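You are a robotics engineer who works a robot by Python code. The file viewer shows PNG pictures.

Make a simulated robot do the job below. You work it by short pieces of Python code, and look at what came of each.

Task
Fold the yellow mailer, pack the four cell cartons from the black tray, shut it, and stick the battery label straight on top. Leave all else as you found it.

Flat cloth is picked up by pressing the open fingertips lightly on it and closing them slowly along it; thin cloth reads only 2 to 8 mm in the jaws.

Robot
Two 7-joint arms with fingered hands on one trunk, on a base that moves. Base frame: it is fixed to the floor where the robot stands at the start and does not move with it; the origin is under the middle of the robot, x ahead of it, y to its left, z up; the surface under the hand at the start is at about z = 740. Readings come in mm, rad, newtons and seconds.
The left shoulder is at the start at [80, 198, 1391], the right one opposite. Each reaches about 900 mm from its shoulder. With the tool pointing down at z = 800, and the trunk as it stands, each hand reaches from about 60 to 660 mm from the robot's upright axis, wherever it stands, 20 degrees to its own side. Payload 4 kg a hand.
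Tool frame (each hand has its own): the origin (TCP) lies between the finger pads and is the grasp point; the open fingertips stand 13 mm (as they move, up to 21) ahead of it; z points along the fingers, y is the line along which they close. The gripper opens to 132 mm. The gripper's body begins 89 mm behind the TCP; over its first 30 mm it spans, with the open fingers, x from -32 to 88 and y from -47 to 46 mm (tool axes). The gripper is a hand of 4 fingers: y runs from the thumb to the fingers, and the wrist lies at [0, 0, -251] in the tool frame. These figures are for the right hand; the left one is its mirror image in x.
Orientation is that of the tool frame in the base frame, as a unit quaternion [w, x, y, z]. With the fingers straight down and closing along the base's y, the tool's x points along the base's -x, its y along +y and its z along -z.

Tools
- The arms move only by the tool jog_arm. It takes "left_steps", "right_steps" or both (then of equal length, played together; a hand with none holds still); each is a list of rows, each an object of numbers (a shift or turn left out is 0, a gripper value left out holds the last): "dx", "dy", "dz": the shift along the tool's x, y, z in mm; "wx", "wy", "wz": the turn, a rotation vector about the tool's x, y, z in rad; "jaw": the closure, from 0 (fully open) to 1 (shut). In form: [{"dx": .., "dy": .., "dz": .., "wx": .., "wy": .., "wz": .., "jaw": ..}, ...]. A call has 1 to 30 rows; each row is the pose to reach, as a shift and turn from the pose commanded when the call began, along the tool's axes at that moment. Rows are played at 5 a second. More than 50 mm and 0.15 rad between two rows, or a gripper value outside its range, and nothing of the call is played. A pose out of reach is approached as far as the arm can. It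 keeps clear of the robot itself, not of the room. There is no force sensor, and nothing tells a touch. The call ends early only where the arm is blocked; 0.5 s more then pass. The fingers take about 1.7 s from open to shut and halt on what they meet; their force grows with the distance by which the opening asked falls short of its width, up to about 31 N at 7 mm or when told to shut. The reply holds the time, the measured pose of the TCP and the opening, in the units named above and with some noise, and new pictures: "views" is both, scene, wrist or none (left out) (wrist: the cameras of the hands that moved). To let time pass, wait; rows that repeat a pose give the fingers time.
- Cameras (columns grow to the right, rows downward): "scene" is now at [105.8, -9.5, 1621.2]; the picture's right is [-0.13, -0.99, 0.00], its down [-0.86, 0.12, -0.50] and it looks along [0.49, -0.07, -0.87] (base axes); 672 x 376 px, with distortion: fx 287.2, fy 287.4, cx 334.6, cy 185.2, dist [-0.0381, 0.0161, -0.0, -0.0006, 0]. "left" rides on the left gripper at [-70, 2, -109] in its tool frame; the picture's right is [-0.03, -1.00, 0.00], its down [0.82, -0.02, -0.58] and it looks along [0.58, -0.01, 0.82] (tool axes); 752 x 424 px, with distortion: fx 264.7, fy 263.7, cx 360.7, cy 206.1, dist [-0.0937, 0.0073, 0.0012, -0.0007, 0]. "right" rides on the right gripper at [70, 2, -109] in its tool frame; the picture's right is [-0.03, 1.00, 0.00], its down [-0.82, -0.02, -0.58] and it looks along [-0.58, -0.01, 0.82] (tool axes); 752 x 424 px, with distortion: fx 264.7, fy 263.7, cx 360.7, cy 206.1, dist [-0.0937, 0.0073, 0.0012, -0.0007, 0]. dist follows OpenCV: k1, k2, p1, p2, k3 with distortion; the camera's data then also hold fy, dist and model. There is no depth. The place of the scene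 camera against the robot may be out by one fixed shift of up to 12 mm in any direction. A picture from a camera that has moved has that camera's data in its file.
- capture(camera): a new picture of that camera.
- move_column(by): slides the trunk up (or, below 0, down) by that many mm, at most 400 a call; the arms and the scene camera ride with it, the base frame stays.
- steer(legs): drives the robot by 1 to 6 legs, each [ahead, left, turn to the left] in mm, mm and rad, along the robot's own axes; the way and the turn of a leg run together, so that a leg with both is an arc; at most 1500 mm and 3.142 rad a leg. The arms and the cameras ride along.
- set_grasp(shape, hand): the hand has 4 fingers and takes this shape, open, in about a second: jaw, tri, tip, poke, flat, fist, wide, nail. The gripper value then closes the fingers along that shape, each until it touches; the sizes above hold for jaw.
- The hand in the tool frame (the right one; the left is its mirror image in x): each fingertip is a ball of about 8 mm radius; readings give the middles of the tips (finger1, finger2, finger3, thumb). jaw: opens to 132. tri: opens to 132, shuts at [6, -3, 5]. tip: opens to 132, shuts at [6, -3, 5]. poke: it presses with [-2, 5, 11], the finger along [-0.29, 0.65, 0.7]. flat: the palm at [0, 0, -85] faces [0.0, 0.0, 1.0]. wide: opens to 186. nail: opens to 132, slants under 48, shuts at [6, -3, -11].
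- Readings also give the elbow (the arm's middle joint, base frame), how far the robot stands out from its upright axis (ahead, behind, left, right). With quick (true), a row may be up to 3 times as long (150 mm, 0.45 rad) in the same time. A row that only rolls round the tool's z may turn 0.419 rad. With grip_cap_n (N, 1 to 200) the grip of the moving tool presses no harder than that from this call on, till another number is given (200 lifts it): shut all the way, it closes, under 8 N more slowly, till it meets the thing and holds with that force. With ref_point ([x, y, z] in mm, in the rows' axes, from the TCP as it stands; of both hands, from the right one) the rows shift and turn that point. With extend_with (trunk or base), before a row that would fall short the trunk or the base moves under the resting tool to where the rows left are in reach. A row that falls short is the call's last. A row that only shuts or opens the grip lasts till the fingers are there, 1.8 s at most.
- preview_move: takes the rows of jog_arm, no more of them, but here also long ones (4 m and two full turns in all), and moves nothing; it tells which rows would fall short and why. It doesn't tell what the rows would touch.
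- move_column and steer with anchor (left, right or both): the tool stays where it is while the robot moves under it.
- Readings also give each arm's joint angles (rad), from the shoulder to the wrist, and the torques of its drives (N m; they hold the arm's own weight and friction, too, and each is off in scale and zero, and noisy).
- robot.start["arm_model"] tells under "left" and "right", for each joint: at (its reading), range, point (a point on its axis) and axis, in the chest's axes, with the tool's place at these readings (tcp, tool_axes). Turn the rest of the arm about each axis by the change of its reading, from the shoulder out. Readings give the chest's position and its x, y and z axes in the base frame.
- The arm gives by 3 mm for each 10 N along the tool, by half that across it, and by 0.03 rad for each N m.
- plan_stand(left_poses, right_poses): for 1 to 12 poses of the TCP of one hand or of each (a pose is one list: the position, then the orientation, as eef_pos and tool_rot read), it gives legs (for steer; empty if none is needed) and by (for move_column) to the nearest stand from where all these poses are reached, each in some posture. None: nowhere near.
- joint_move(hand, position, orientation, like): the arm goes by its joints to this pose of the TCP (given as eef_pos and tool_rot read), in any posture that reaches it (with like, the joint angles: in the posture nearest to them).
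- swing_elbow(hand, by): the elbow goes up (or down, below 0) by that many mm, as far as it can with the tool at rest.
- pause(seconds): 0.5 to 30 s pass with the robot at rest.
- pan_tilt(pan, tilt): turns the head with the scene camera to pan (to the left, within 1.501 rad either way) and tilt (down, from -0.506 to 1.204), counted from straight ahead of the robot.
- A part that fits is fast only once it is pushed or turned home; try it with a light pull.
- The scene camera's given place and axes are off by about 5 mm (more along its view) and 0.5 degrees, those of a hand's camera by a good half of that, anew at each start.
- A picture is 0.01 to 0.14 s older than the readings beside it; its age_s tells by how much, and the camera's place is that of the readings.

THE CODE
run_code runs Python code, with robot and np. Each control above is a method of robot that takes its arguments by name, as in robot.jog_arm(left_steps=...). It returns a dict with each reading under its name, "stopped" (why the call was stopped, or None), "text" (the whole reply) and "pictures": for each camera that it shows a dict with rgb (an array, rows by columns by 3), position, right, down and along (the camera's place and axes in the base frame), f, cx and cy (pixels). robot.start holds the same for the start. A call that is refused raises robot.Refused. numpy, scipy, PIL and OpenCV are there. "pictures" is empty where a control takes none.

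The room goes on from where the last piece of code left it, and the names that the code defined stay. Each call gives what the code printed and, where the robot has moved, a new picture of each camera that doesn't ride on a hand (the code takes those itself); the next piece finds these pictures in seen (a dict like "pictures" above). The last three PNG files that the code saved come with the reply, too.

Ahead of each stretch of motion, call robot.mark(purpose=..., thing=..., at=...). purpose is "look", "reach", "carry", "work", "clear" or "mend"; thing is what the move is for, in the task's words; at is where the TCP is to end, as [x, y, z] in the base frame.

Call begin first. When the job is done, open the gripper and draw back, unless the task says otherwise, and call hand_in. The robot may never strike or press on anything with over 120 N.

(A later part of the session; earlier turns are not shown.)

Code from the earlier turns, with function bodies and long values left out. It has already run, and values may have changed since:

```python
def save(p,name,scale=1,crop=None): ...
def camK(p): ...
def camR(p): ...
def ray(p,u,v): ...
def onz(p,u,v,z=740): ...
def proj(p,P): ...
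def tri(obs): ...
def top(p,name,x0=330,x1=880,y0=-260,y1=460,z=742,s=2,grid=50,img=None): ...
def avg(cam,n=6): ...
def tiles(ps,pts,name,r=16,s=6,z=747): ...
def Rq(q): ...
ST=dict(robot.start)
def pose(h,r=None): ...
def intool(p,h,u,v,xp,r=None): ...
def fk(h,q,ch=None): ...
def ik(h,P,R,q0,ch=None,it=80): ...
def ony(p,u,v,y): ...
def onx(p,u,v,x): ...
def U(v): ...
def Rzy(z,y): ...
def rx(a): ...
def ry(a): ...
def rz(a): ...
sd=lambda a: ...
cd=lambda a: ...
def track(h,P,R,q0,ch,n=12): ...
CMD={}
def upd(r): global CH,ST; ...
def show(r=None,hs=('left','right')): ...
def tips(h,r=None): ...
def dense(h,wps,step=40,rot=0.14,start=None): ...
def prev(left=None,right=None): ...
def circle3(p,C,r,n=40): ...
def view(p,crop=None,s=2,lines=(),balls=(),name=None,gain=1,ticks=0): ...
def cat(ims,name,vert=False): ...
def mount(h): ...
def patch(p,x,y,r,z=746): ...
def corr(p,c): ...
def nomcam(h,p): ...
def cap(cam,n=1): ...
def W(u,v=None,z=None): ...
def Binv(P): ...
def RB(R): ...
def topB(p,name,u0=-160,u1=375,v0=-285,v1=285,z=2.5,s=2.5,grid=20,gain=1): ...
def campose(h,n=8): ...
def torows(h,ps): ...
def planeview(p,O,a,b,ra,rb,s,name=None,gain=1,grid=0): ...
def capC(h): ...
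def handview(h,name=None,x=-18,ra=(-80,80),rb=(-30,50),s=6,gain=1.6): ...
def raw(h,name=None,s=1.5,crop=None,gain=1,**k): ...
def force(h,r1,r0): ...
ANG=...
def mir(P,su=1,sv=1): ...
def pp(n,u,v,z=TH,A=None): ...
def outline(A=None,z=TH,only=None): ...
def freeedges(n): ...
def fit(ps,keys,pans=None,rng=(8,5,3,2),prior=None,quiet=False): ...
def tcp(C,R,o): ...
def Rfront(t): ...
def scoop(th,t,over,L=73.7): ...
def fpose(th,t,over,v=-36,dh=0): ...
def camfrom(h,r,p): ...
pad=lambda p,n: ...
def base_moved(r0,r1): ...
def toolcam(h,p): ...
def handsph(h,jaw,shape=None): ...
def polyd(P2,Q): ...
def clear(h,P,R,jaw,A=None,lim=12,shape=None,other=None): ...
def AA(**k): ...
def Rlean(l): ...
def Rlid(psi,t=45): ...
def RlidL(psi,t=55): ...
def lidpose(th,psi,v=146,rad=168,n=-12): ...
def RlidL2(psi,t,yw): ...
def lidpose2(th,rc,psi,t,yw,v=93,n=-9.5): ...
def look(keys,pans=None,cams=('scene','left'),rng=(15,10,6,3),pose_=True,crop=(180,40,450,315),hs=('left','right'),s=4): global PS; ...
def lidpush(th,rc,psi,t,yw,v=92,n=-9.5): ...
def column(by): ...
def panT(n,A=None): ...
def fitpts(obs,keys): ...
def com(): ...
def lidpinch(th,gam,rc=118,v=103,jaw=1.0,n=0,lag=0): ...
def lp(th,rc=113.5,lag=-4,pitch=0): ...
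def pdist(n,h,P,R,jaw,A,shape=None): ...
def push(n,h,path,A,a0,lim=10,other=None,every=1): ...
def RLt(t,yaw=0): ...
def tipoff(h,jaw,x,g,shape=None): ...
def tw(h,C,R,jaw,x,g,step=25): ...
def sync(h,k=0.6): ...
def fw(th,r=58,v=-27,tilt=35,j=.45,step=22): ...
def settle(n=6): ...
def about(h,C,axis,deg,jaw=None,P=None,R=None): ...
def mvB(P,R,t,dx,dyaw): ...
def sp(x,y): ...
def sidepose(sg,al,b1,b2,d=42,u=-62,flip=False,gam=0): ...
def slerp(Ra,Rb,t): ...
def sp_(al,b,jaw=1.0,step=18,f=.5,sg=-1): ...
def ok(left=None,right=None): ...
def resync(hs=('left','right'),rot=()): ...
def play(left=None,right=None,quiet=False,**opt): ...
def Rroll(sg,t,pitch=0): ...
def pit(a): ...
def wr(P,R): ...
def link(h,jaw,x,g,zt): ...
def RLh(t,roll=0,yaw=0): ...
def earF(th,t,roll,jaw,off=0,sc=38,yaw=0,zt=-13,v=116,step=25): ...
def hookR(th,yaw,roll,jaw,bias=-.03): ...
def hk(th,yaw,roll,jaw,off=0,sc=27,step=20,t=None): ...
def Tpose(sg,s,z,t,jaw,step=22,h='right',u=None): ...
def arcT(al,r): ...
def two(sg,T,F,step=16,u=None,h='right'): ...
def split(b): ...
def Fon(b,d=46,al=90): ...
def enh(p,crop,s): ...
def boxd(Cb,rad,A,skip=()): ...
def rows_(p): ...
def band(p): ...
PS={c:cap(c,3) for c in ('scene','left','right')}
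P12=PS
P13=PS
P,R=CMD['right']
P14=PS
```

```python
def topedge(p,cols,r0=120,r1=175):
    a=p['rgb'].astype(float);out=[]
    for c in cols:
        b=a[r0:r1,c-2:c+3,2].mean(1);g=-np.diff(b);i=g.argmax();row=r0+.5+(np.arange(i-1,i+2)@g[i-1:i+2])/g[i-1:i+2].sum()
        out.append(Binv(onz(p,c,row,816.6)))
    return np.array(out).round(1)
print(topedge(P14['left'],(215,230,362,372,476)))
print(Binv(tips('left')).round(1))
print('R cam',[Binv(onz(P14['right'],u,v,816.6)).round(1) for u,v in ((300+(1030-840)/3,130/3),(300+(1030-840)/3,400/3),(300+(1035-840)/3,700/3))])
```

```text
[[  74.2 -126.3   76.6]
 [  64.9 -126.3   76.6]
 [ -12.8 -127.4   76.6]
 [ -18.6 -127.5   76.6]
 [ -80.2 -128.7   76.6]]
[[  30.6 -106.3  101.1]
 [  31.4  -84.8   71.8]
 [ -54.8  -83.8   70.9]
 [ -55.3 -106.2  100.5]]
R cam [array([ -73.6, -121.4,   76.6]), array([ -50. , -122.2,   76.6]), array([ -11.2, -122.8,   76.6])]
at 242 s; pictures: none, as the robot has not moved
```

```python
P,R=CMD['right'];PL,RL=CMD['left'];ev=RB(np.eye(3))[:,1];eu=RB(np.eye(3))[:,0]
robot.mark(purpose='reach',thing='top of the right wall of the yellow mailer',at=[float(x) for x in PL-9*ev+[0,0,-8]])
r=play([(PL-5*ev+2*eu+[0,0,-3],RL,.47),(PL-9*ev+2*eu+[0,0,-8],RL,.47)],[(P+[0,0,-3],R,1.),(P+[0,0,-6],R,1.)],quiet=True);show()
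settle();look(None,pose_=['inL','sideL','front'],hs=None);P15=PS
print(topedge(PS['left'],(215,230,362,372,476)))
print('L tips B',Binv(tips('left')).round(1));print('R tips B',Binv(tips('right')).round(1))
view(PS['right'],(300,0,480,380),3,gain=1.3,name='l.png',ticks=20)
view(PS['left'],(190,115,510,245),5,gain=1.5,name='r.png',ticks=20);band(PS)
```

```text
t 242.5 stopped: None chest [-180.3, -2.0, 1181.6]
left [ 377.5 -103.9  820.5]  err [-1.3  0.5 -1.1] [ 0.   0.4 -0.3] w 69.9 jaw 
   tips [[-17.9, 43.5, 4.8], [18.4, 43.5, 5.3], [18.0, -42.7, 5.1], [-19.1, -42.4, 5.1]] 
   q [-0.215, 0.094, 0.838, 0.852, 1.438, -1.791, 0.873] tq [-0.49, 13.12, 13.04, 7.35, 1.02, 0.77, -0.12] elb [63.7, 159.9, 943.6]
right [ 377.7 -121.7  778.4]  err [-0.2 -1.4 -2.2] [-0.3  0.   0.2] w 23.0 jaw 
   tips [[17.7, 15.0, 3.6], [-17.5, 16.0, 3.2], [-17.8, -13.9, 3.2], [18.7, -15.1, 2.4]] 
   q [-0.044, 0.047, 1.138, 0.639, 1.063, -2.285, -0.684] tq [1.57, 8.46, 9.87, 8.4, 0.62, 0.24, -0.03] elb [73.0, -191.5, 988.5]
{'x': np.float64(380.1), 'y': np.float64(-7.0), 'yaw': np.float64(3.8)} n 63 med 0.4
[[  73.1 -122.3   76.6]
 [  65.  -125.4   76.6]
 [  -7.3 -120.5   76.6]
 [ -12.6 -120.6   76.6]
 [ -69.  -121.4   76.6]]
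L tips B [[  34.1 -111.8   92.6]
 [  34.9  -90.4   63.3]
 [ -51.3  -89.1   62.4]
 [ -51.8 -111.5   92. ]]
R tips B [[ -27.4  -98.6   38.2]
 [   7.8  -98.3   38.8]
 [   7.6 -127.5   32.2]
 [ -28.9 -128.2   32.7]]
top 155.5 inner 162.5 bottom 231.0 [158.2 172.2 210.7]
at 242 s; pictures: scene, s.png, l.png, r.png
```

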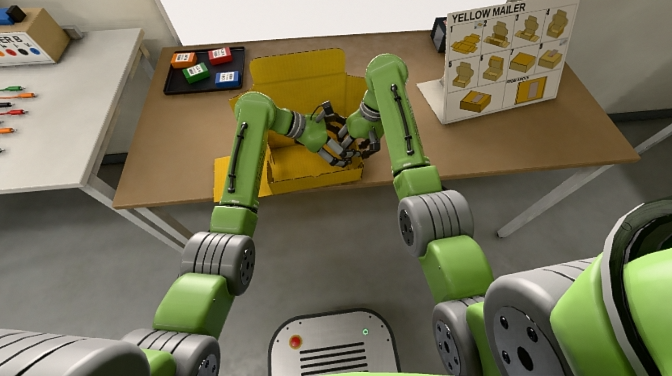

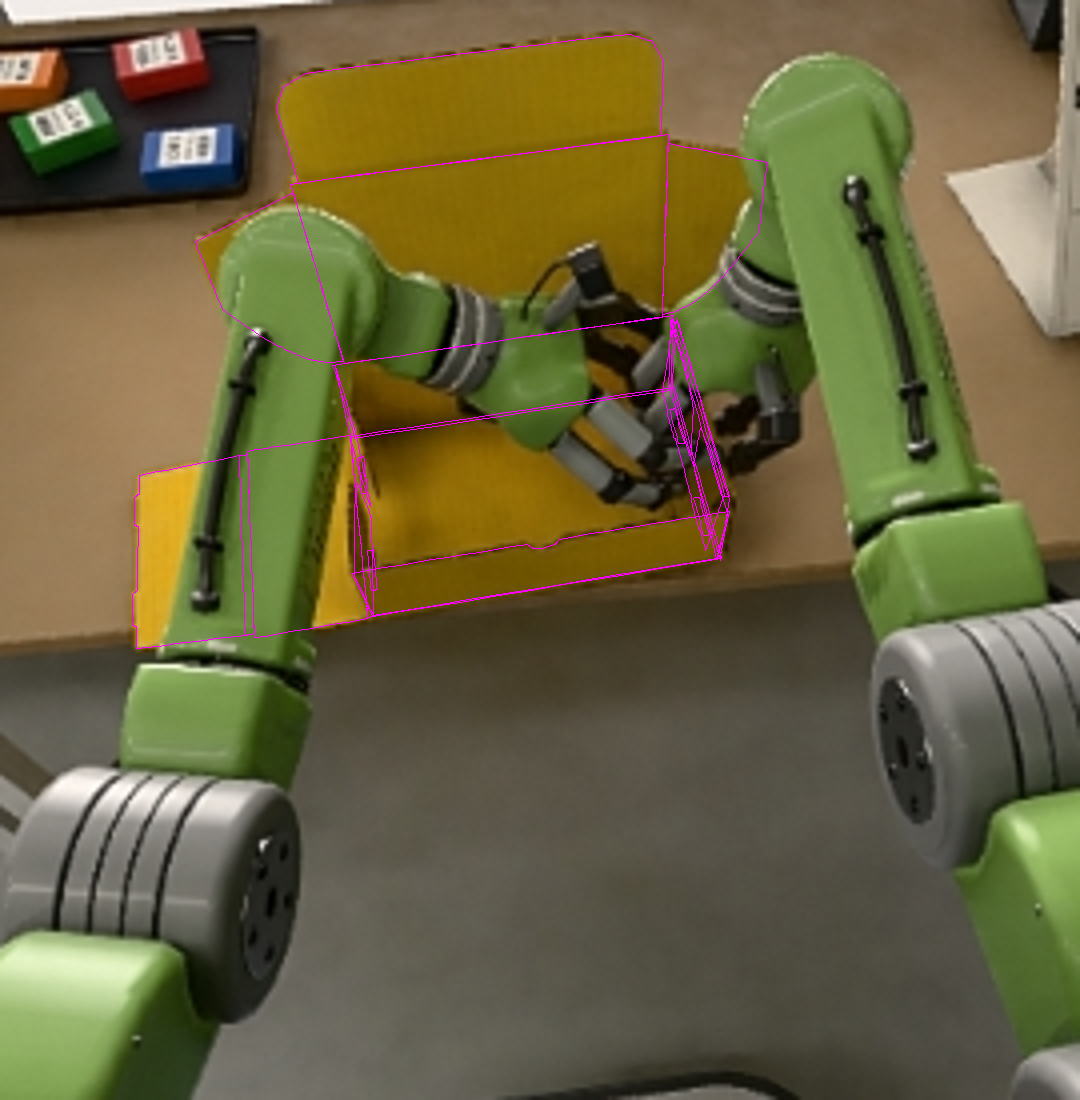

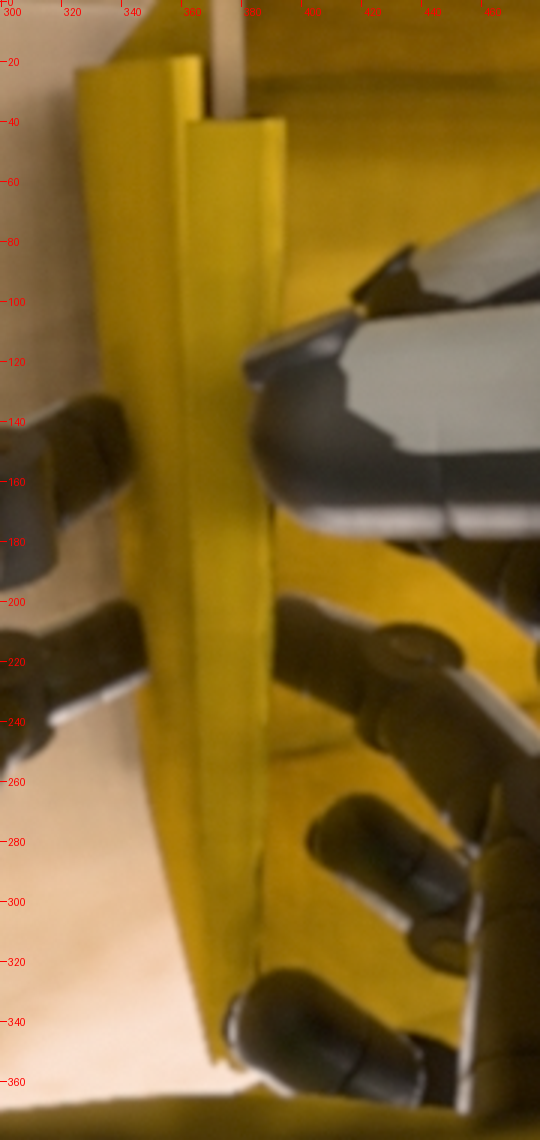

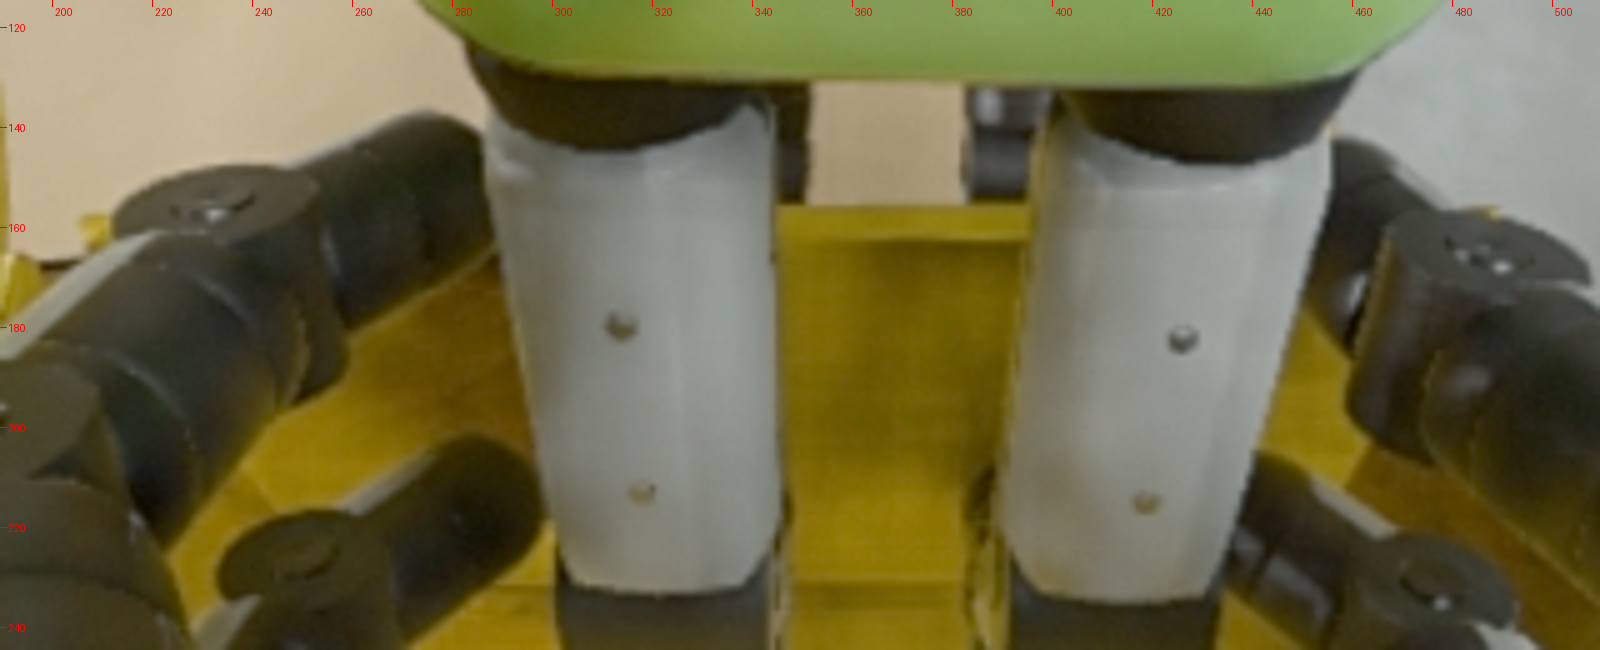

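```python
P,R=CMD['right'];PL,RL=CMD['left']
robot.mark(purpose='work',thing='right inner wall, out against the ears and its top down',at=[float(x) for x in PL+[0,0,-17]])
Lr=dense('left',[(PL-1.5*ev+[0,0,-6],RL,.47),(PL-0.5*ev+[0,0,-17],RL,.47,4)])
Rr=[(P,R,1.)]*3+dense('right',[(P-9*ev+[0,0,-1],R,1.,3)])
r0=ST;r=play(Lr,Rr,quiet=True);show()
print('F',force('left',r,r0).round(1),force('right',r,r0).round(1))
def ck(prevs=()):
    global PS
    settle();PS={c:cap(c,2) for c in ('scene','left','right')}
    print(topedge(PS['left'],(362,372)))
    print('L tips B',Binv(tips('left')).round(1));print('R tips B',Binv(tips('right')).round(1))
    cat([view(p['right'],(320,0,480,380),3,gain=1.3,ticks=20) for p in list(prevs)+[PS]],'l.png')
    cat([view(p['left'],(190,125,510,245),5,gain=1.5,ticks=20) for p in list(prevs)[-1:]+[PS]],'r.png',True);band(PS)
    return PS
P16=ck([P15])
```

```text
t 244.4 stopped: None chest [-182.4, -0.4, 1182.4]
left [ 380.4 -106.8  814.7]  err [ 1.6 -1.9 10.1] [-1.2  0.5 -0.5] w 70.1 jaw 
   tips [[-18.1, 42.4, 4.6], [18.4, 43.5, 5.3], [18.0, -42.7, 5.1], [-18.3, -44.4, 5.5]] 
   q [-0.215, 0.113, 0.806, 0.831, 1.45, -1.763, 0.834] tq [3.8, 3.78, 4.02, 1.02, -4.58, -2.31, -0.25] elb [67.7, 161.6, 945.2]
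right [ 379.3 -123.5  778.2]  err [ 0.9  5.7 -1.4] [ 0.2 -0.2  0.5] w 23.3 jaw 
   tips [[17.7, 15.0, 3.6], [-17.7, 16.7, 2.8], [-18.2, -12.5, 2.5], [19.0, -13.6, 2.1]] 
   q [-0.028, 0.052, 1.126, 0.639, 1.068, -2.276, -0.709] tq [6.69, 10.47, 10.88, 9.77, -1.88, -1.2, 0.07] elb [72.8, -193.6, 982.8]
F [-3.1 -8.4 19. ] [-2.8 10.6 -1.7]
[[  -6.6 -123.2   76.6]
 [ -11.7 -123.3   76.6]]
L tips B [[  35.7 -114.7   87.3]
 [  37.6  -94.    57.3]
 [ -48.6  -92.5   56.5]
 [ -51.1 -114.    85.7]]
R tips B [[ -26.  -100.6   38.1]
 [   9.4  -99.6   39.4]
 [   9.6 -128.    33. ]
 [ -27.6 -128.8   32.9]]
top 151.7 inner 159.5 bottom 230.6 [159.1 173.6 214.7]
at 244 s; pictures: scene, l.png, r.png
```

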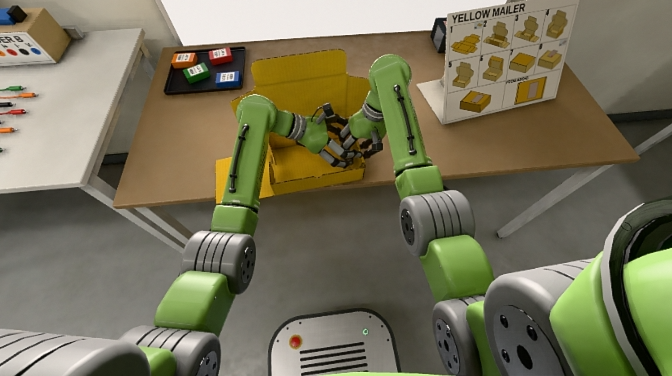

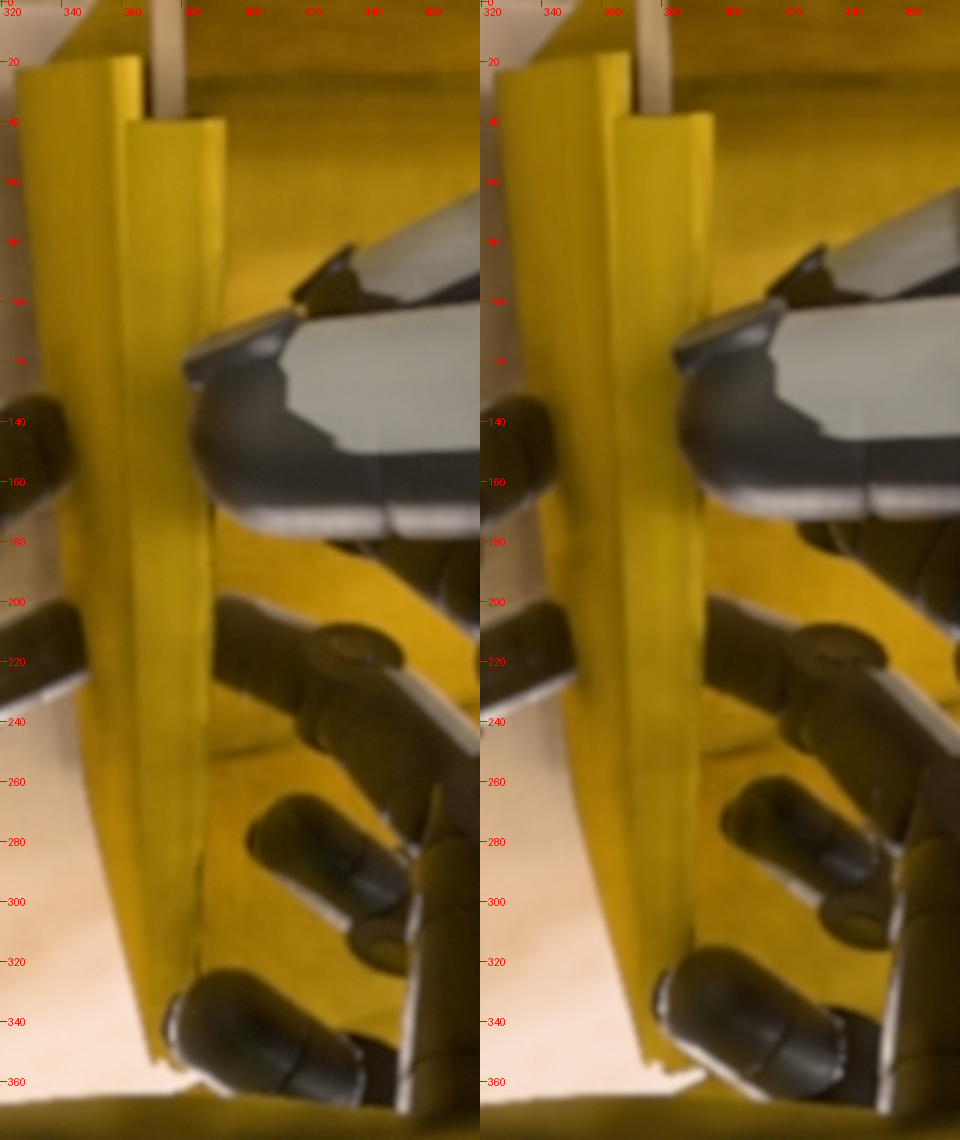

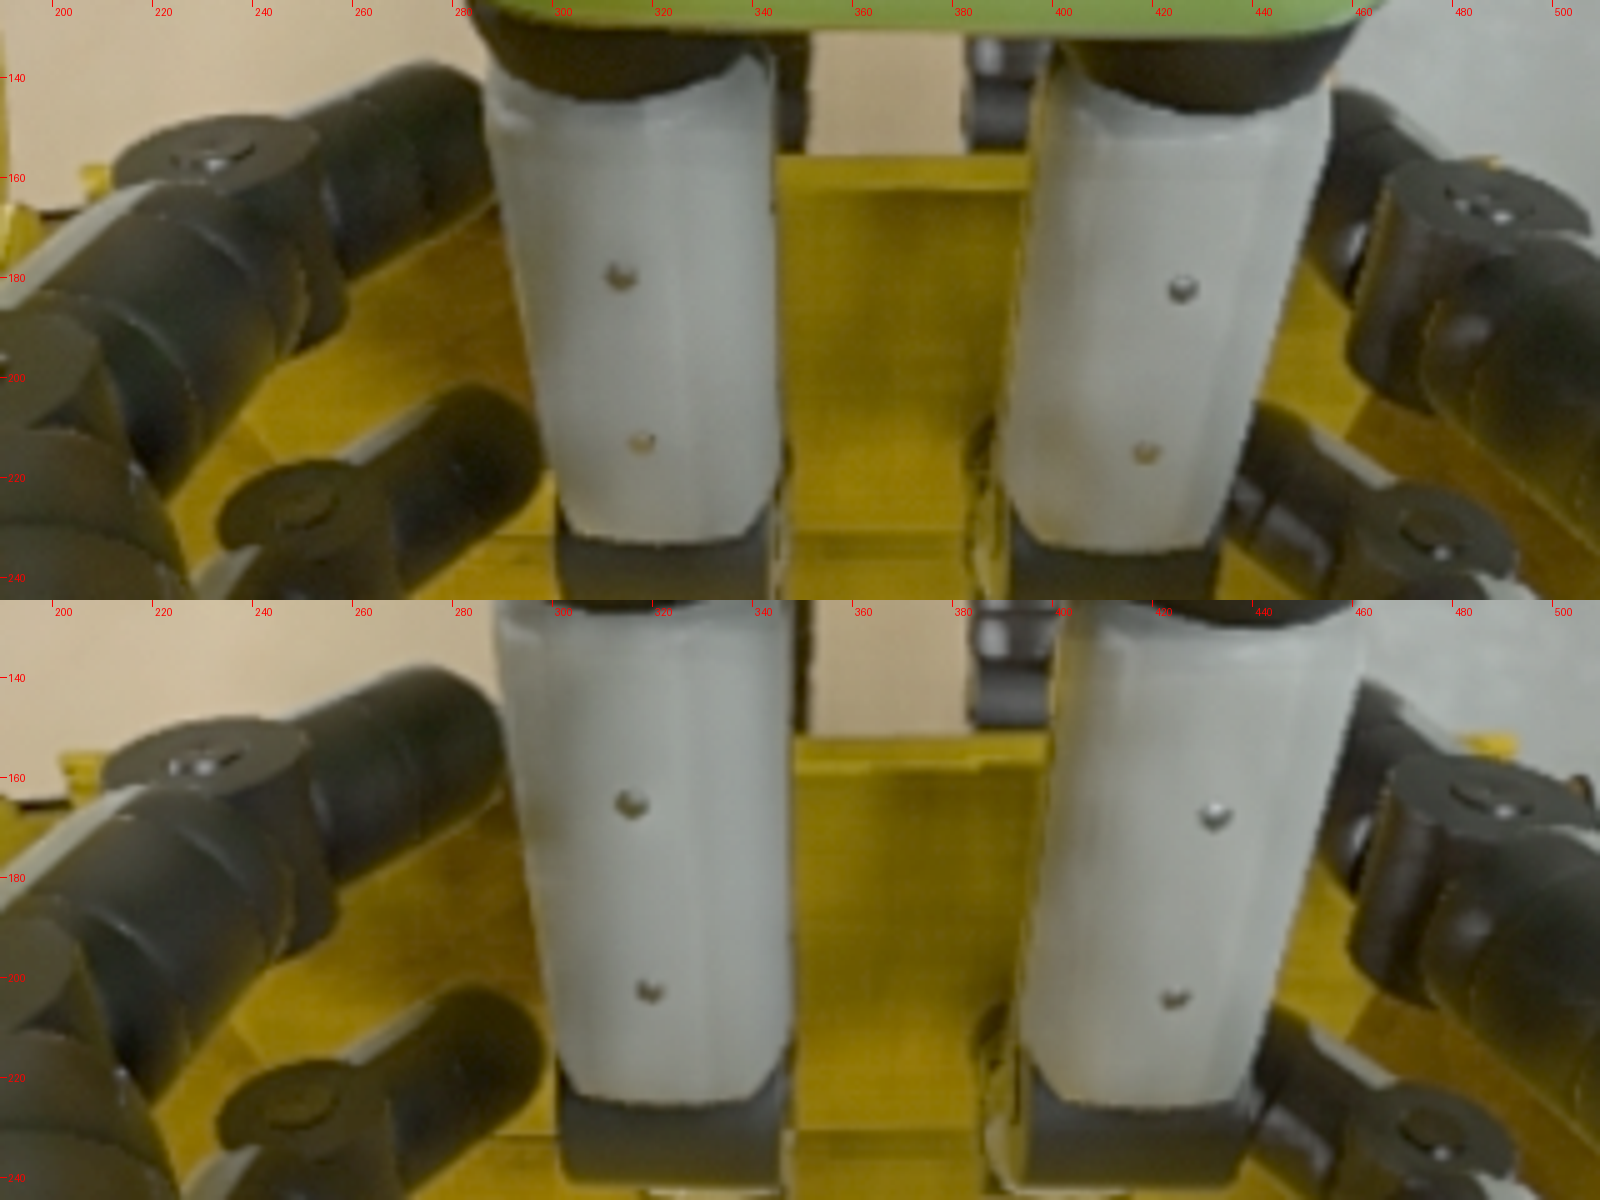

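```python
P,R=CMD['right'];PL,RL=CMD['left']
PRc=P+7*ev+[0,0,2]
robot.mark(purpose='mend',thing='right inner wall, out against the ears and its top down',at=[float(x) for x in PRc])
Lr=[(PL+1*ev,RL,.47),(PL+1.5*ev+[0,0,-3],RL,.47),(PL+2*ev+[0,0,-7],RL,.47),(PL+2*ev+[0,0,-10],RL,.47)]
Rr=[(P+4*ev+[0,0,1],R,.88),(PRc,R,.78),(PRc,R,.76),(PRc,R,.76)]
r0=ST;r=play(Lr,Rr,quiet=True);show()
print('F',force('left',r,r0).round(1),force('right',r,r0).round(1))
P17=ck([P15,P16])
```

```text
t 246.3 stopped: None chest [-185.8, -1.6, 1182.2]
left [ 379.2 -105.   814.4]  err [ 0.5 -2.1 19.8] [-2.3  0.5 -0.5] w 70.7 jaw 
   tips [[-17.9, 44.3, 5.2], [18.4, 43.5, 5.3], [18.0, -42.7, 5.1], [-19.5, -43.7, 5.5]] 
   q [-0.202, 0.122, 0.792, 0.819, 1.471, -1.759, 0.812] tq [2.82, -2.23, -3.39, -4.05, -7.51, -3.99, -0.57] elb [67.3, 159.4, 941.2]
right [ 377.4 -123.   781.5]  err [-0.6 -0.7 -0.1] [ 0.3 -0.2  0.3] w 31.8 jaw 
   tips [[17.8, 19.7, 3.6], [-17.7, 20.5, 4.5], [-18.1, -17.1, 3.5], [19.0, -18.4, 1.9]] 
   q [-0.035, 0.063, 1.124, 0.628, 1.066, -2.278, -0.698] tq [1.12, 7.84, 9.71, 8.67, 0.41, 0.24, 0.08] elb [77.9, -192.8, 987.4]
F [-2.7  3.  15.2] [  3.  -10.7   2.2]
[[  -6.3 -123.3   76.6]
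 [ -11.4 -123.3   76.6]]
L tips B [[  36.5 -113.1   86.7]
 [  36.5  -92.4   56.8]
 [ -49.7  -90.9   56.2]
 [ -51.5 -112.6   86.8]]
R tips B [[ -27.8  -95.3   42.5]
 [   7.7  -94.9   42. ]
 [   7.6 -131.7   34.2]
 [ -29.6 -132.8   35.3]]
top 149.7 inner 159.5 bottom 237.7 [157.2 171.6 215.5]
at 246 s; pictures: scene, l.png, r.png
```

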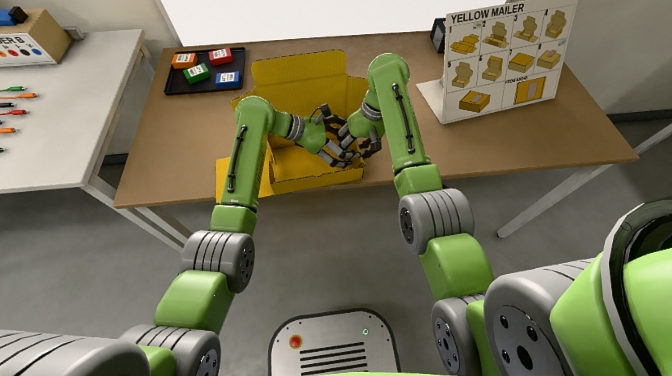

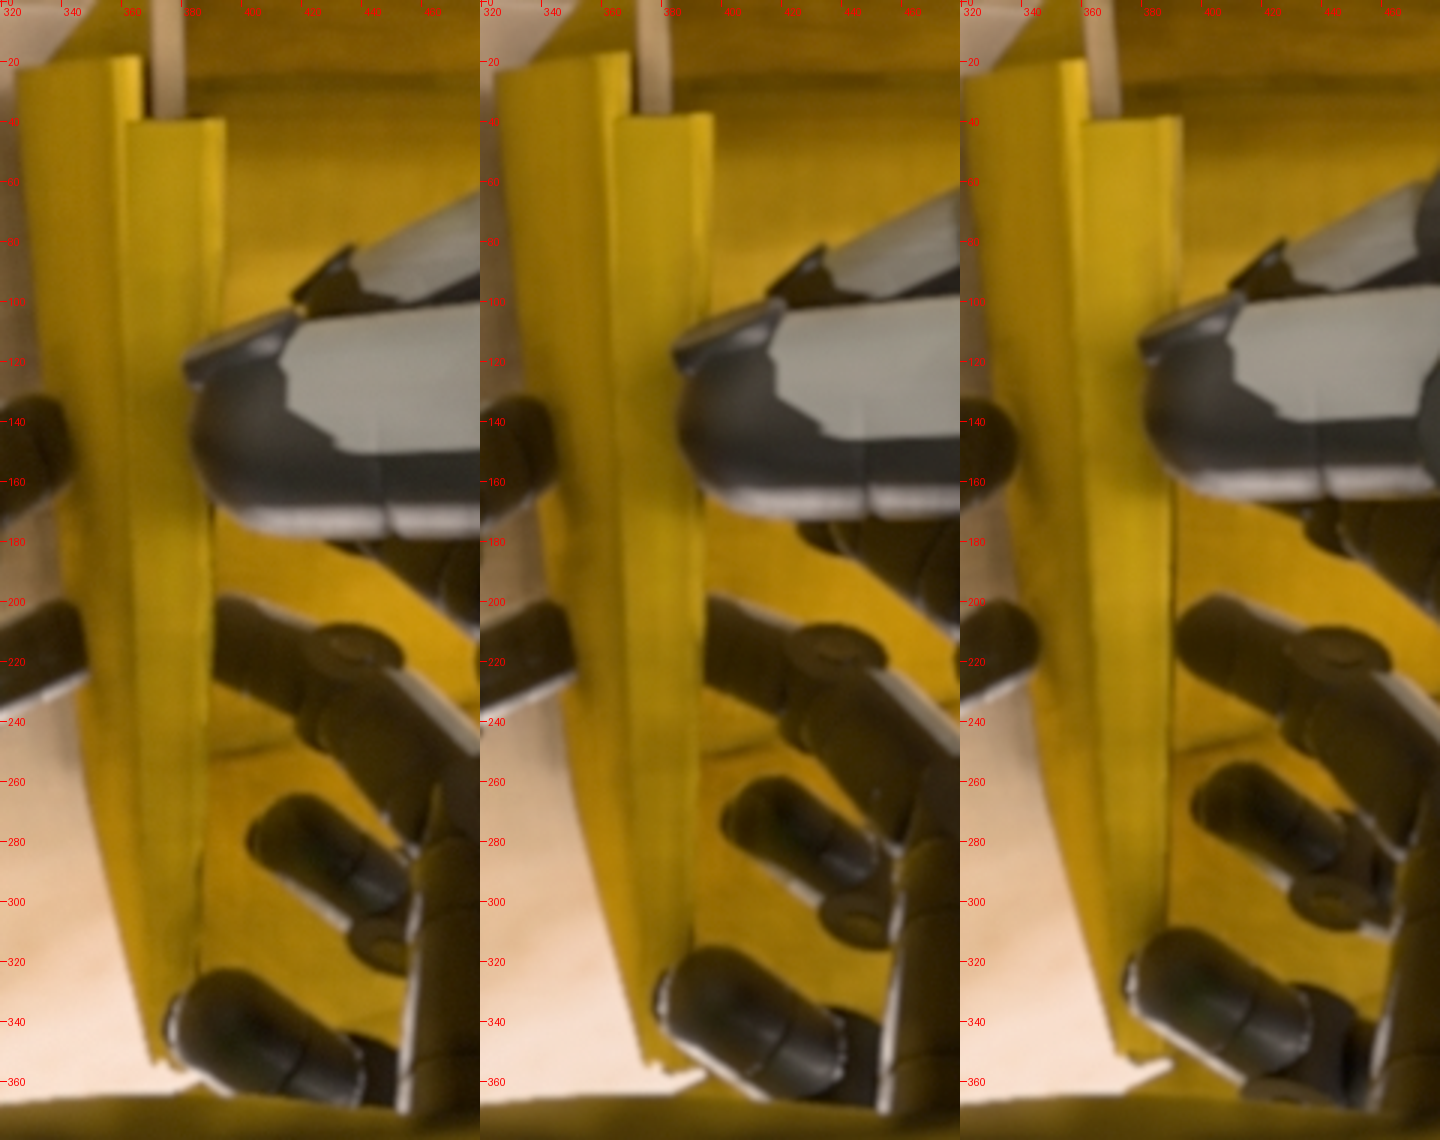

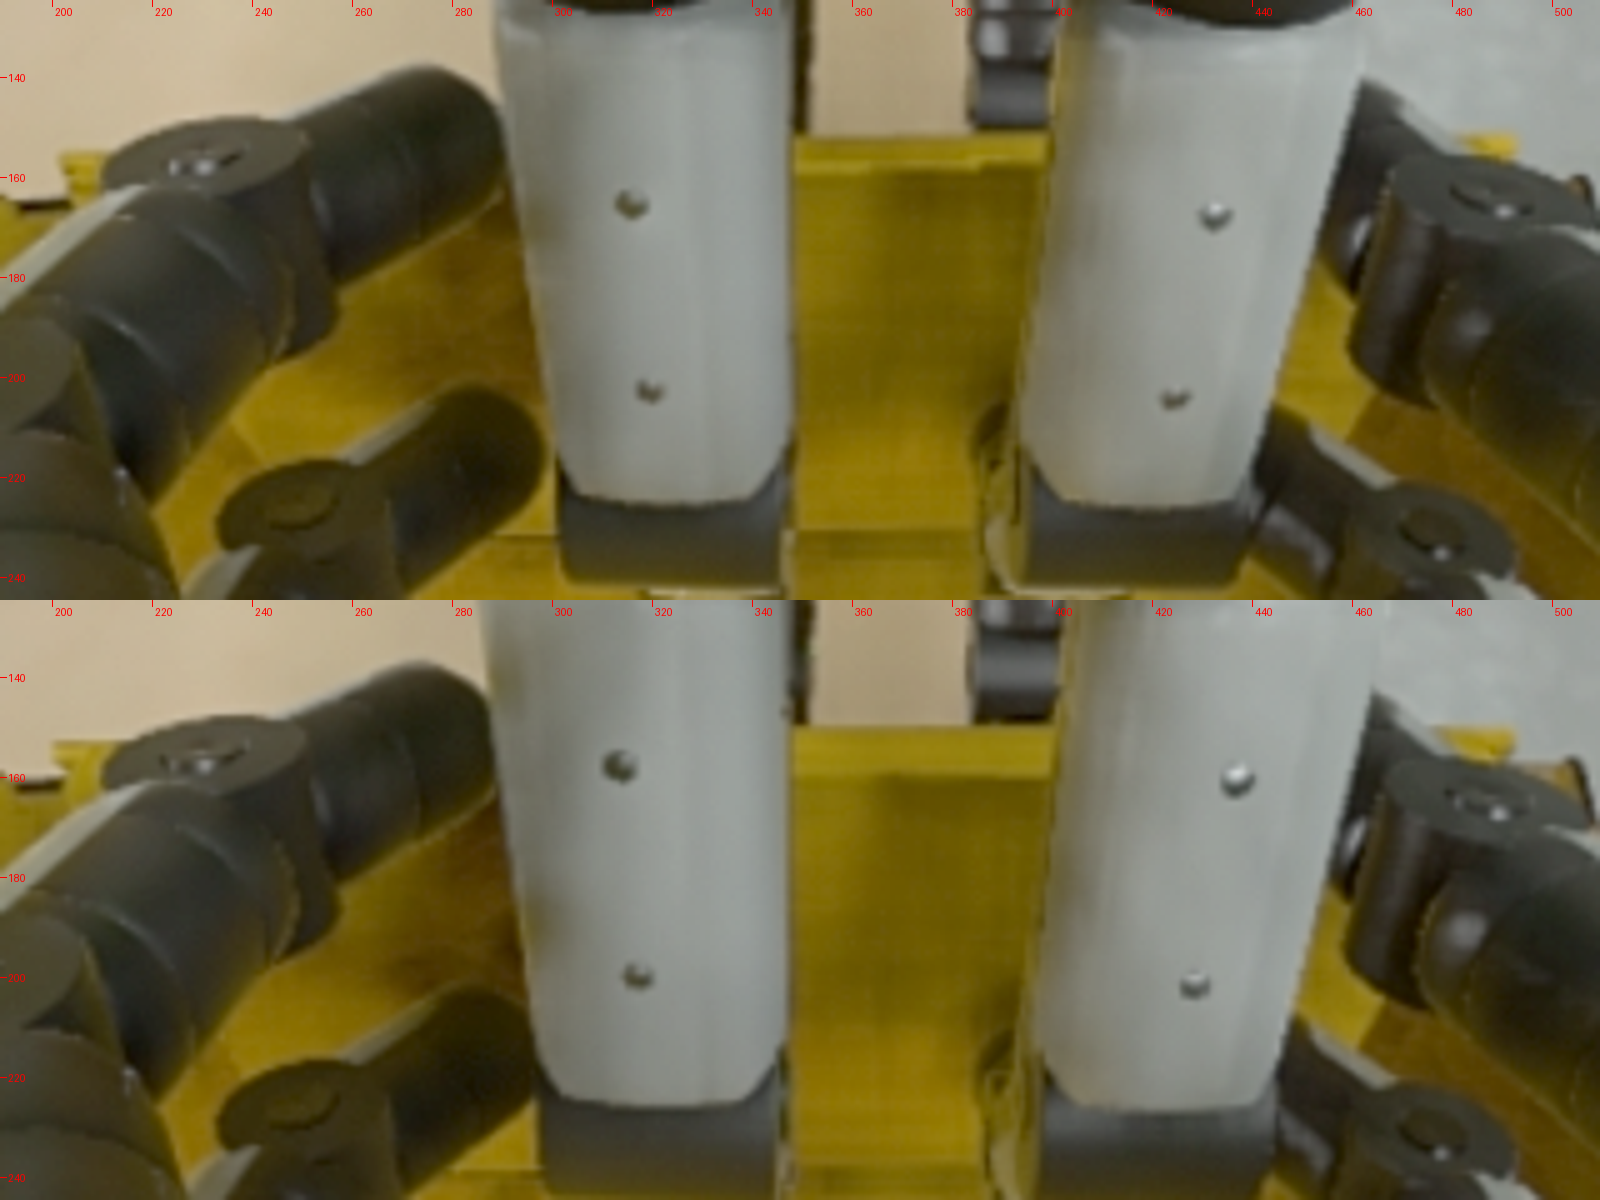

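```python
PL,RL=CMD['left'];oth=(pose('right')[0],pose('right')[1],.78)
A=AA(front=82,back=85,earFL=88,earBL=98)
wps=[(PL+[0,2,22],RL,.47,11),(W(-10,-85,92),RL,.47),(W(-8,-10,114),RLh(64,0,0),.5),(W(-1,90,116),RLh(89,0,0),.7)]
Lr=dense('left',wps)
for p in Lr: print(Binv(p[0]).round(0),round(p[2],2),clear('left',*p,A,6,other=oth))
ok(Lr);robot.mark(purpose='mend',thing='left ears of the yellow mailer',at=[float(x) for x in wps[-1][0]])
r=play(Lr,quiet=True);show();settle()
ANG.update(front=82,back=85,earFL=88,earBL=98,spR=55,inR=108)
look(None,pose_=['inL','sideL','front'])
view(PS['left'],(200,60,560,424),3,gain=1.4,name='r.png')
```

```text
[ -8. -95.  62.] 0.47 ['earBR:F-d(in) -2', 'earFR:T-d(in) -1', 'sideR:F-d(in) 1', 'sideR:T-d(in) 2', 'spR:F-d(in) -3', 'spR:T-d(in) -1', 'inR:F-d(out) -5', 'inR:T-d(out) -4', 'HAND T+d-F+d 7']
[ -8. -94.  69.] 0.47 ['earBR:F-d(in) 3', 'earFR:T-d(in) 1', 'sideR:F-d(in) 3', 'sideR:T-d(in) 3', 'spR:F-d(out) -2', 'spR:T-d(in) -2', 'inR:F-d(out) -3', 'inR:T-d(out) -3', 'HAND T+d-F+d 6']
[ -8. -94.  77.] 0.47 ['spR:F-d(out) 3', 'spR:T-d(out) 3', 'inR:F-d(out) 3', 'inR:T-d(out) 2', 'HAND T+d-F+m 6']
[-10. -85.  92.] 0.47 ['HAND F-d-F-p 9']
[ -9. -48. 103.] 0.48 ['HAND T-d-F+p 20']
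[ -8. -10. 114.] 0.5 []
[ -6.  15. 114.] 0.55 []
[ -5.  40. 115.] 0.6 []
[ -3.  65. 116.] 0.65 []
[ -1.  90. 116.] 0.7 []
every row is in reach
left fingertips at the last pose, as now bent (base frame): [[417.0, 81.0, 873.0], [416.0, 81.0, 837.0], [330.0, 76.0, 837.0], [331.0, 74.0, 874.0]]
t 249.4 stopped: None chest [-181.0, -1.0, 1185.7]
left [373.3  83.1 853.6]  err [ 0.2  0.3 -2.4] [-0.3  0.4 -0.1] w 39.6 jaw 
   tips [[-18.2, 26.4, 4.9], [18.1, 27.4, 5.3], [16.9, -26.9, 5.5], [-18.0, -28.2, 4.8]] 
   q [0.288, 0.178, 0.703, 0.536, 2.328, -2.25, 0.651] tq [-0.98, 12.76, 12.7, 7.0, 1.21, 0.75, 0.0] elb [72.1, 250.8, 940.7]
right [ 380.2 -122.   780.3]  err [ 2.2  0.3 -1.3] [0.2 0.  0.2] w 29.9 jaw 
   tips [[17.9, 19.2, 3.7], [-17.7, 19.7, 4.2], [-18.1, -17.1, 3.5], [19.0, -17.1, 1.3]] 
   q [-0.035, 0.059, 1.108, 0.654, 1.072, -2.285, -0.693] tq [1.21, 8.06, 9.32, 8.31, 0.35, 0.15, 0.03] elb [75.9, -190.6, 984.2]
{'x': np.float64(377.5), 'y': np.float64(-8.8), 'yaw': np.float64(4.5)} n 76 med 0.38
at 249 s; pictures: scene, l.png, s.png, r.png
```

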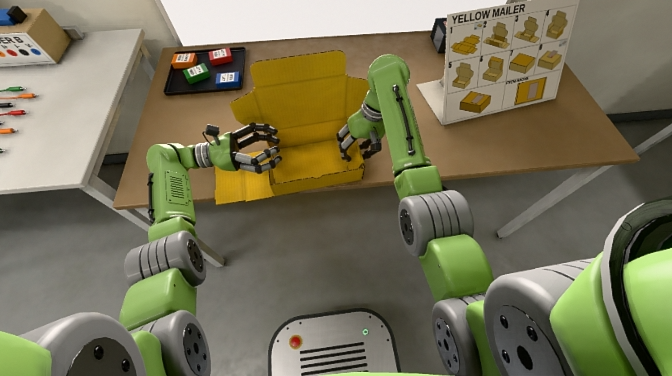

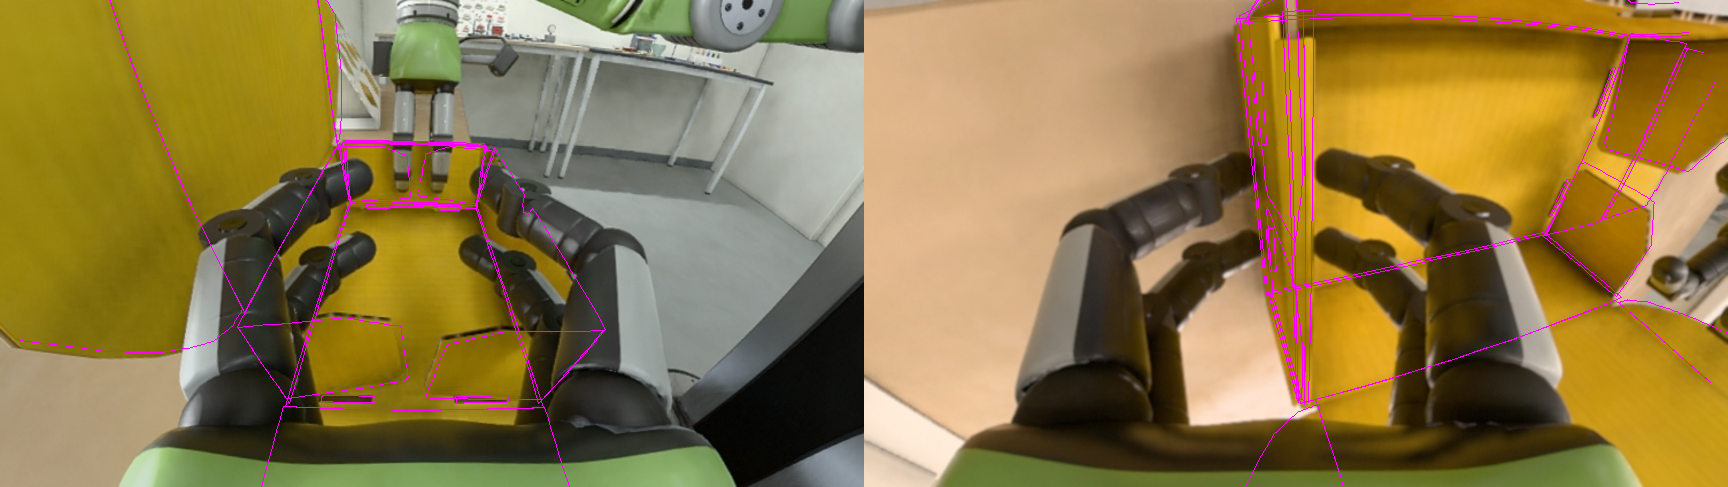

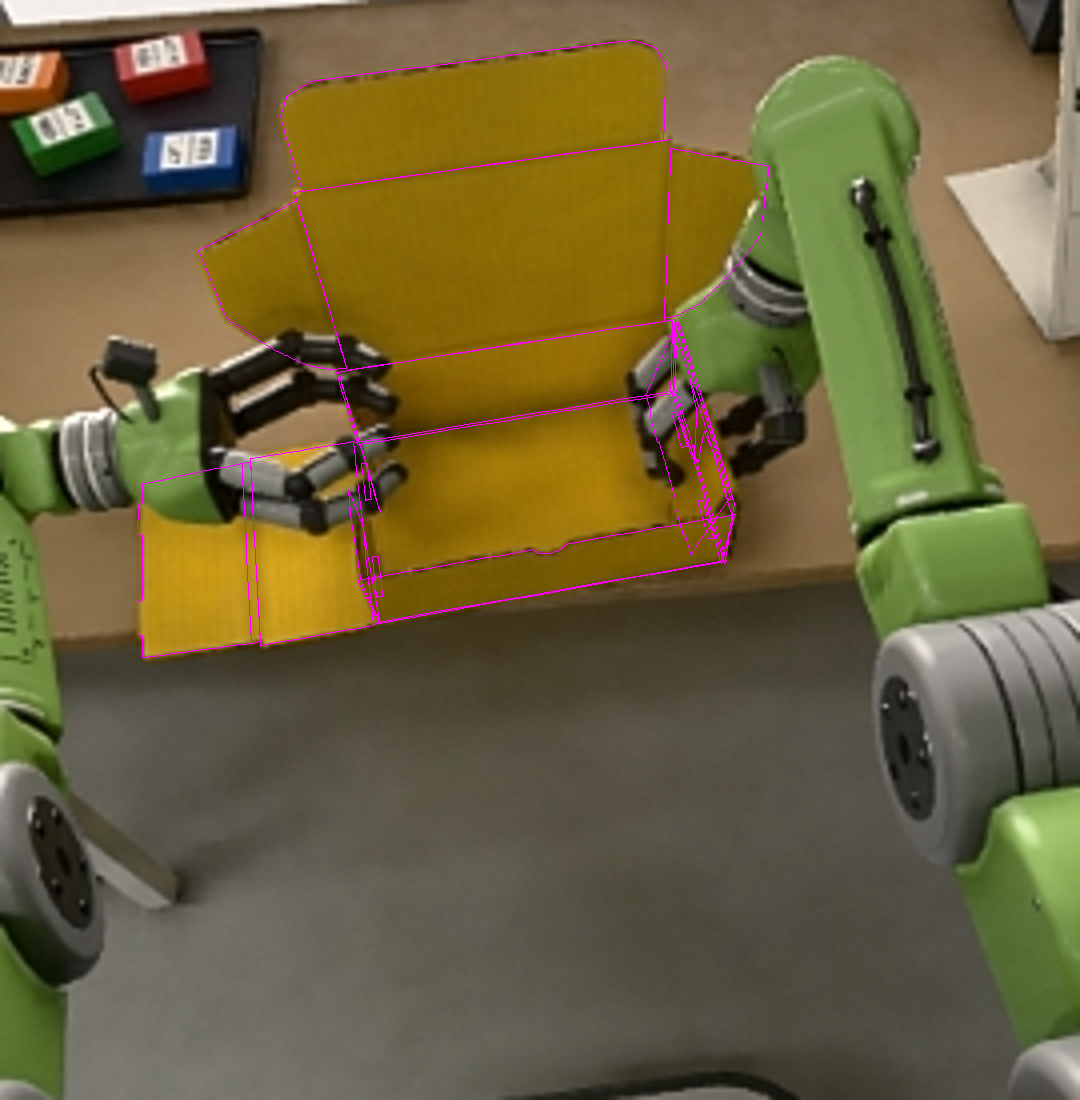

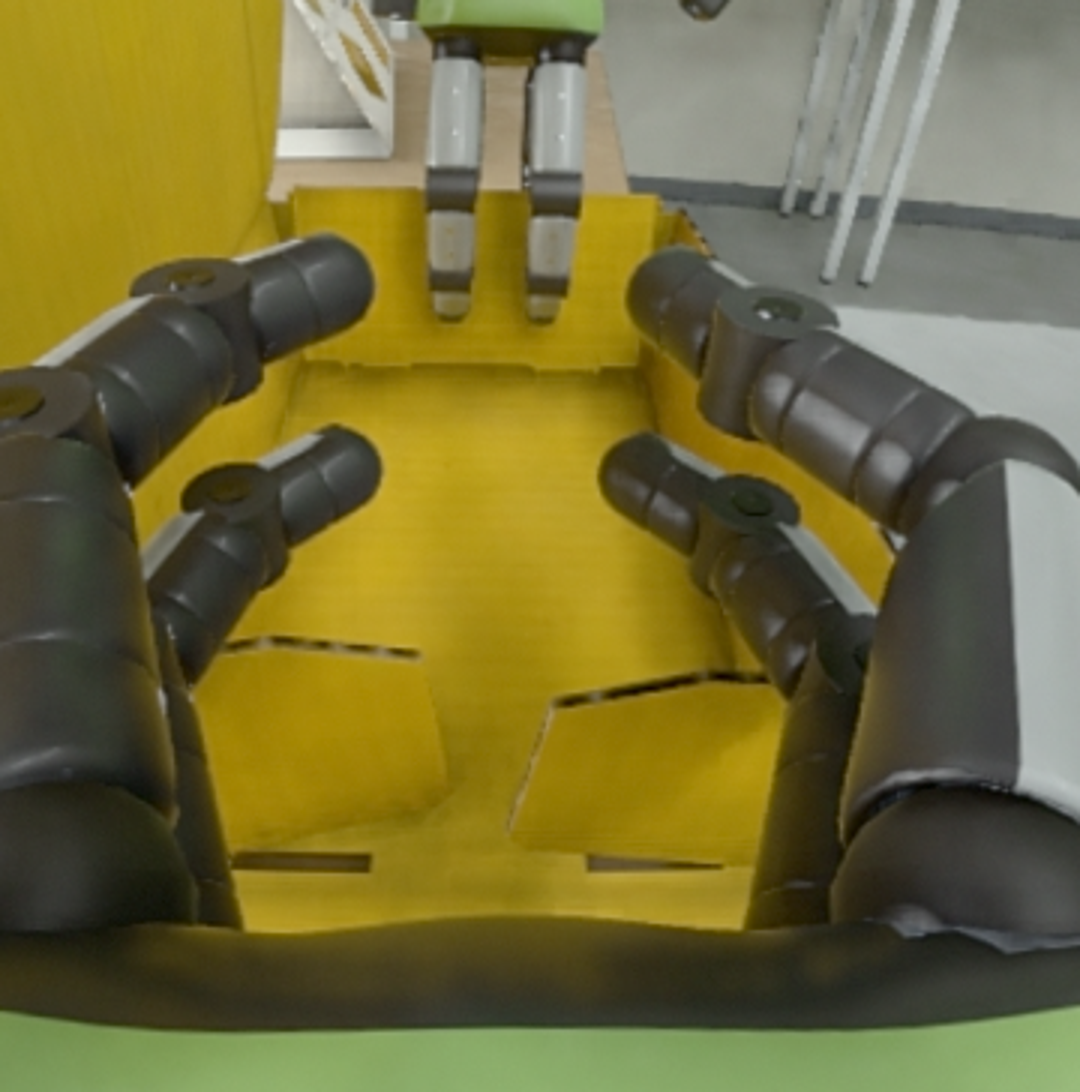

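```python
P18=PS
RL=RLh(89,0,0)
for z,jaw,f,b in ((103,.72,82,85),(99,.78,85,88),(96,.83,90,90),(91,.85,90,90)):
    A=AA(front=f,back=b);P_=W(-1,90,z)
    print(z,jaw,clear('left',P_,RL,jaw,A,6),[ (n,)+tuple(np.round(x,1) if not isinstance(x,str) else x for x in pdist(n,'left',P_,RL,jaw,A)) for n in ('earFL','earBL')])
print(Binv(pose('left')[0]),Binv(CMD['left'][0]))
```

```text
103 0.72 ['earBL:F+m(out) 4', 'earFL:T+m(out) 2'] [('earFL', np.float64(1.9), 'T+m', array([-154.6,  162.8,    0.4])), ('earBL', np.float64(3.6), 'F+m', array([156.4, 163.2,   0.3]))]
99 0.78 ['earBL:F+m(out) 2', 'earFL:T+m(out) -0'] [('earFL', np.float64(-0.2), 'T+m', array([-152.6,  161.1,    0.9])), ('earBL', np.float64(1.7), 'F+m', array([154.5, 161.9,   0.9]))]
96 0.83 ['earBL:F+m(out) 0', 'earFL:T+m(out) -0'] [('earFL', np.float64(-0.1), 'T+m', array([-153.1,  156.6,    1.2])), ('earBL', np.float64(0.1), 'F+m', array([153. , 161.8,   1.2]))]
91 0.85 ['earBL:F+m(out) -5', 'earFL:T+m(out) -5'] [('earFL', np.float64(-5.0), 'T+m', array([-148.1,  157.6,    1.4])), ('earBL', np.float64(-4.8), 'F+m', array([148. , 162.8,   1.2]))]
[  3.015  91.967 113.6  ] [  2.838  91.66  116.   ]
at 249 s; pictures: none, as the robot has not moved
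```

```python
RL=RLh(89,0,0)
wps=[(W(-1,90,104),RL,.7),(W(-1,90,99),RL,.77),(W(-1,90,95),RL,.82),(W(-1,90,91),RL,.85)]
robot.mark(purpose='mend',thing='left ears, to stand both long walls upright',at=[float(x) for x in wps[-1][0]])
Lr=dense('left',wps);ok(Lr);r0=ST;r=play(Lr+[Lr[-1]],quiet=True);show();settle()
print('F',force('left',r,r0).round(1),force('right',r,r0).round(1))
ANG.update(front=89,back=90)
look(['back'],['lid','tuck','dustR','dustL'],cams=('scene',),pose_=['inL','sideL','front'])
view(PS['left'],(280,90,480,210),6,gain=1.4,name='r.png');P19=PS
print('R tips B',Binv(tips('right')).round(1))
```

```text
every row is in reach
left fingertips at the last pose, as now bent (base frame): [[397.0, 78.0, 848.0], [397.0, 79.0, 812.0], [343.0, 75.0, 812.0], [342.0, 74.0, 848.0]]
t 250.9 stopped: None chest [-182.1, -1.5, 1185.1]
left [369.9  81.6 836.3]  err [0.4 0.8 5.3] [ 0.1 -0.1 -0.2] w 19.1 jaw 
   tips [[-17.5, 17.2, 4.1], [17.6, 20.3, 6.1], [18.6, -21.1, 7.1], [-19.1, -17.2, 5.3]] 
   q [0.286, 0.195, 0.654, 0.524, 2.3, -2.224, 0.581] tq [-0.79, 7.46, 6.12, 2.86, -2.17, -0.97, -0.02] elb [74.4, 245.8, 936.0]
right [ 379.2 -122.5  780.5]  err [ 1.2 -0.2 -1.1] [ 0.3 -0.1  0.2] w 29.5 jaw 
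   tips [[17.9, 19.2, 3.7], [-17.7, 19.7, 4.2], [-18.1, -17.1, 3.5], [19.5, -15.4, 2.8]] 
   q [-0.035, 0.063, 1.103, 0.654, 1.07, -2.281, -0.695] tq [1.12, 8.77, 9.18, 7.65, 0.47, 0.14, 0.02] elb [74.5, -192.2, 984.0]
F [-1.2 -0.1 15.3] [-0.4 -0.3  0.2]
{'x': np.float64(375.6), 'y': np.float64(-9.1), 'yaw': np.float64(3.9)} n 86 med 0.46
{'back': np.float64(89.6)} n 118 med 0.68
R tips B [[ -21.7  -93.4   41.3]
 [  13.9  -93.6   41. ]
 [  13.6 -129.5   33.2]
 [ -24.  -127.3   34.2]]
at 251 s; pictures: scene, l.png, s.png, r.png
```

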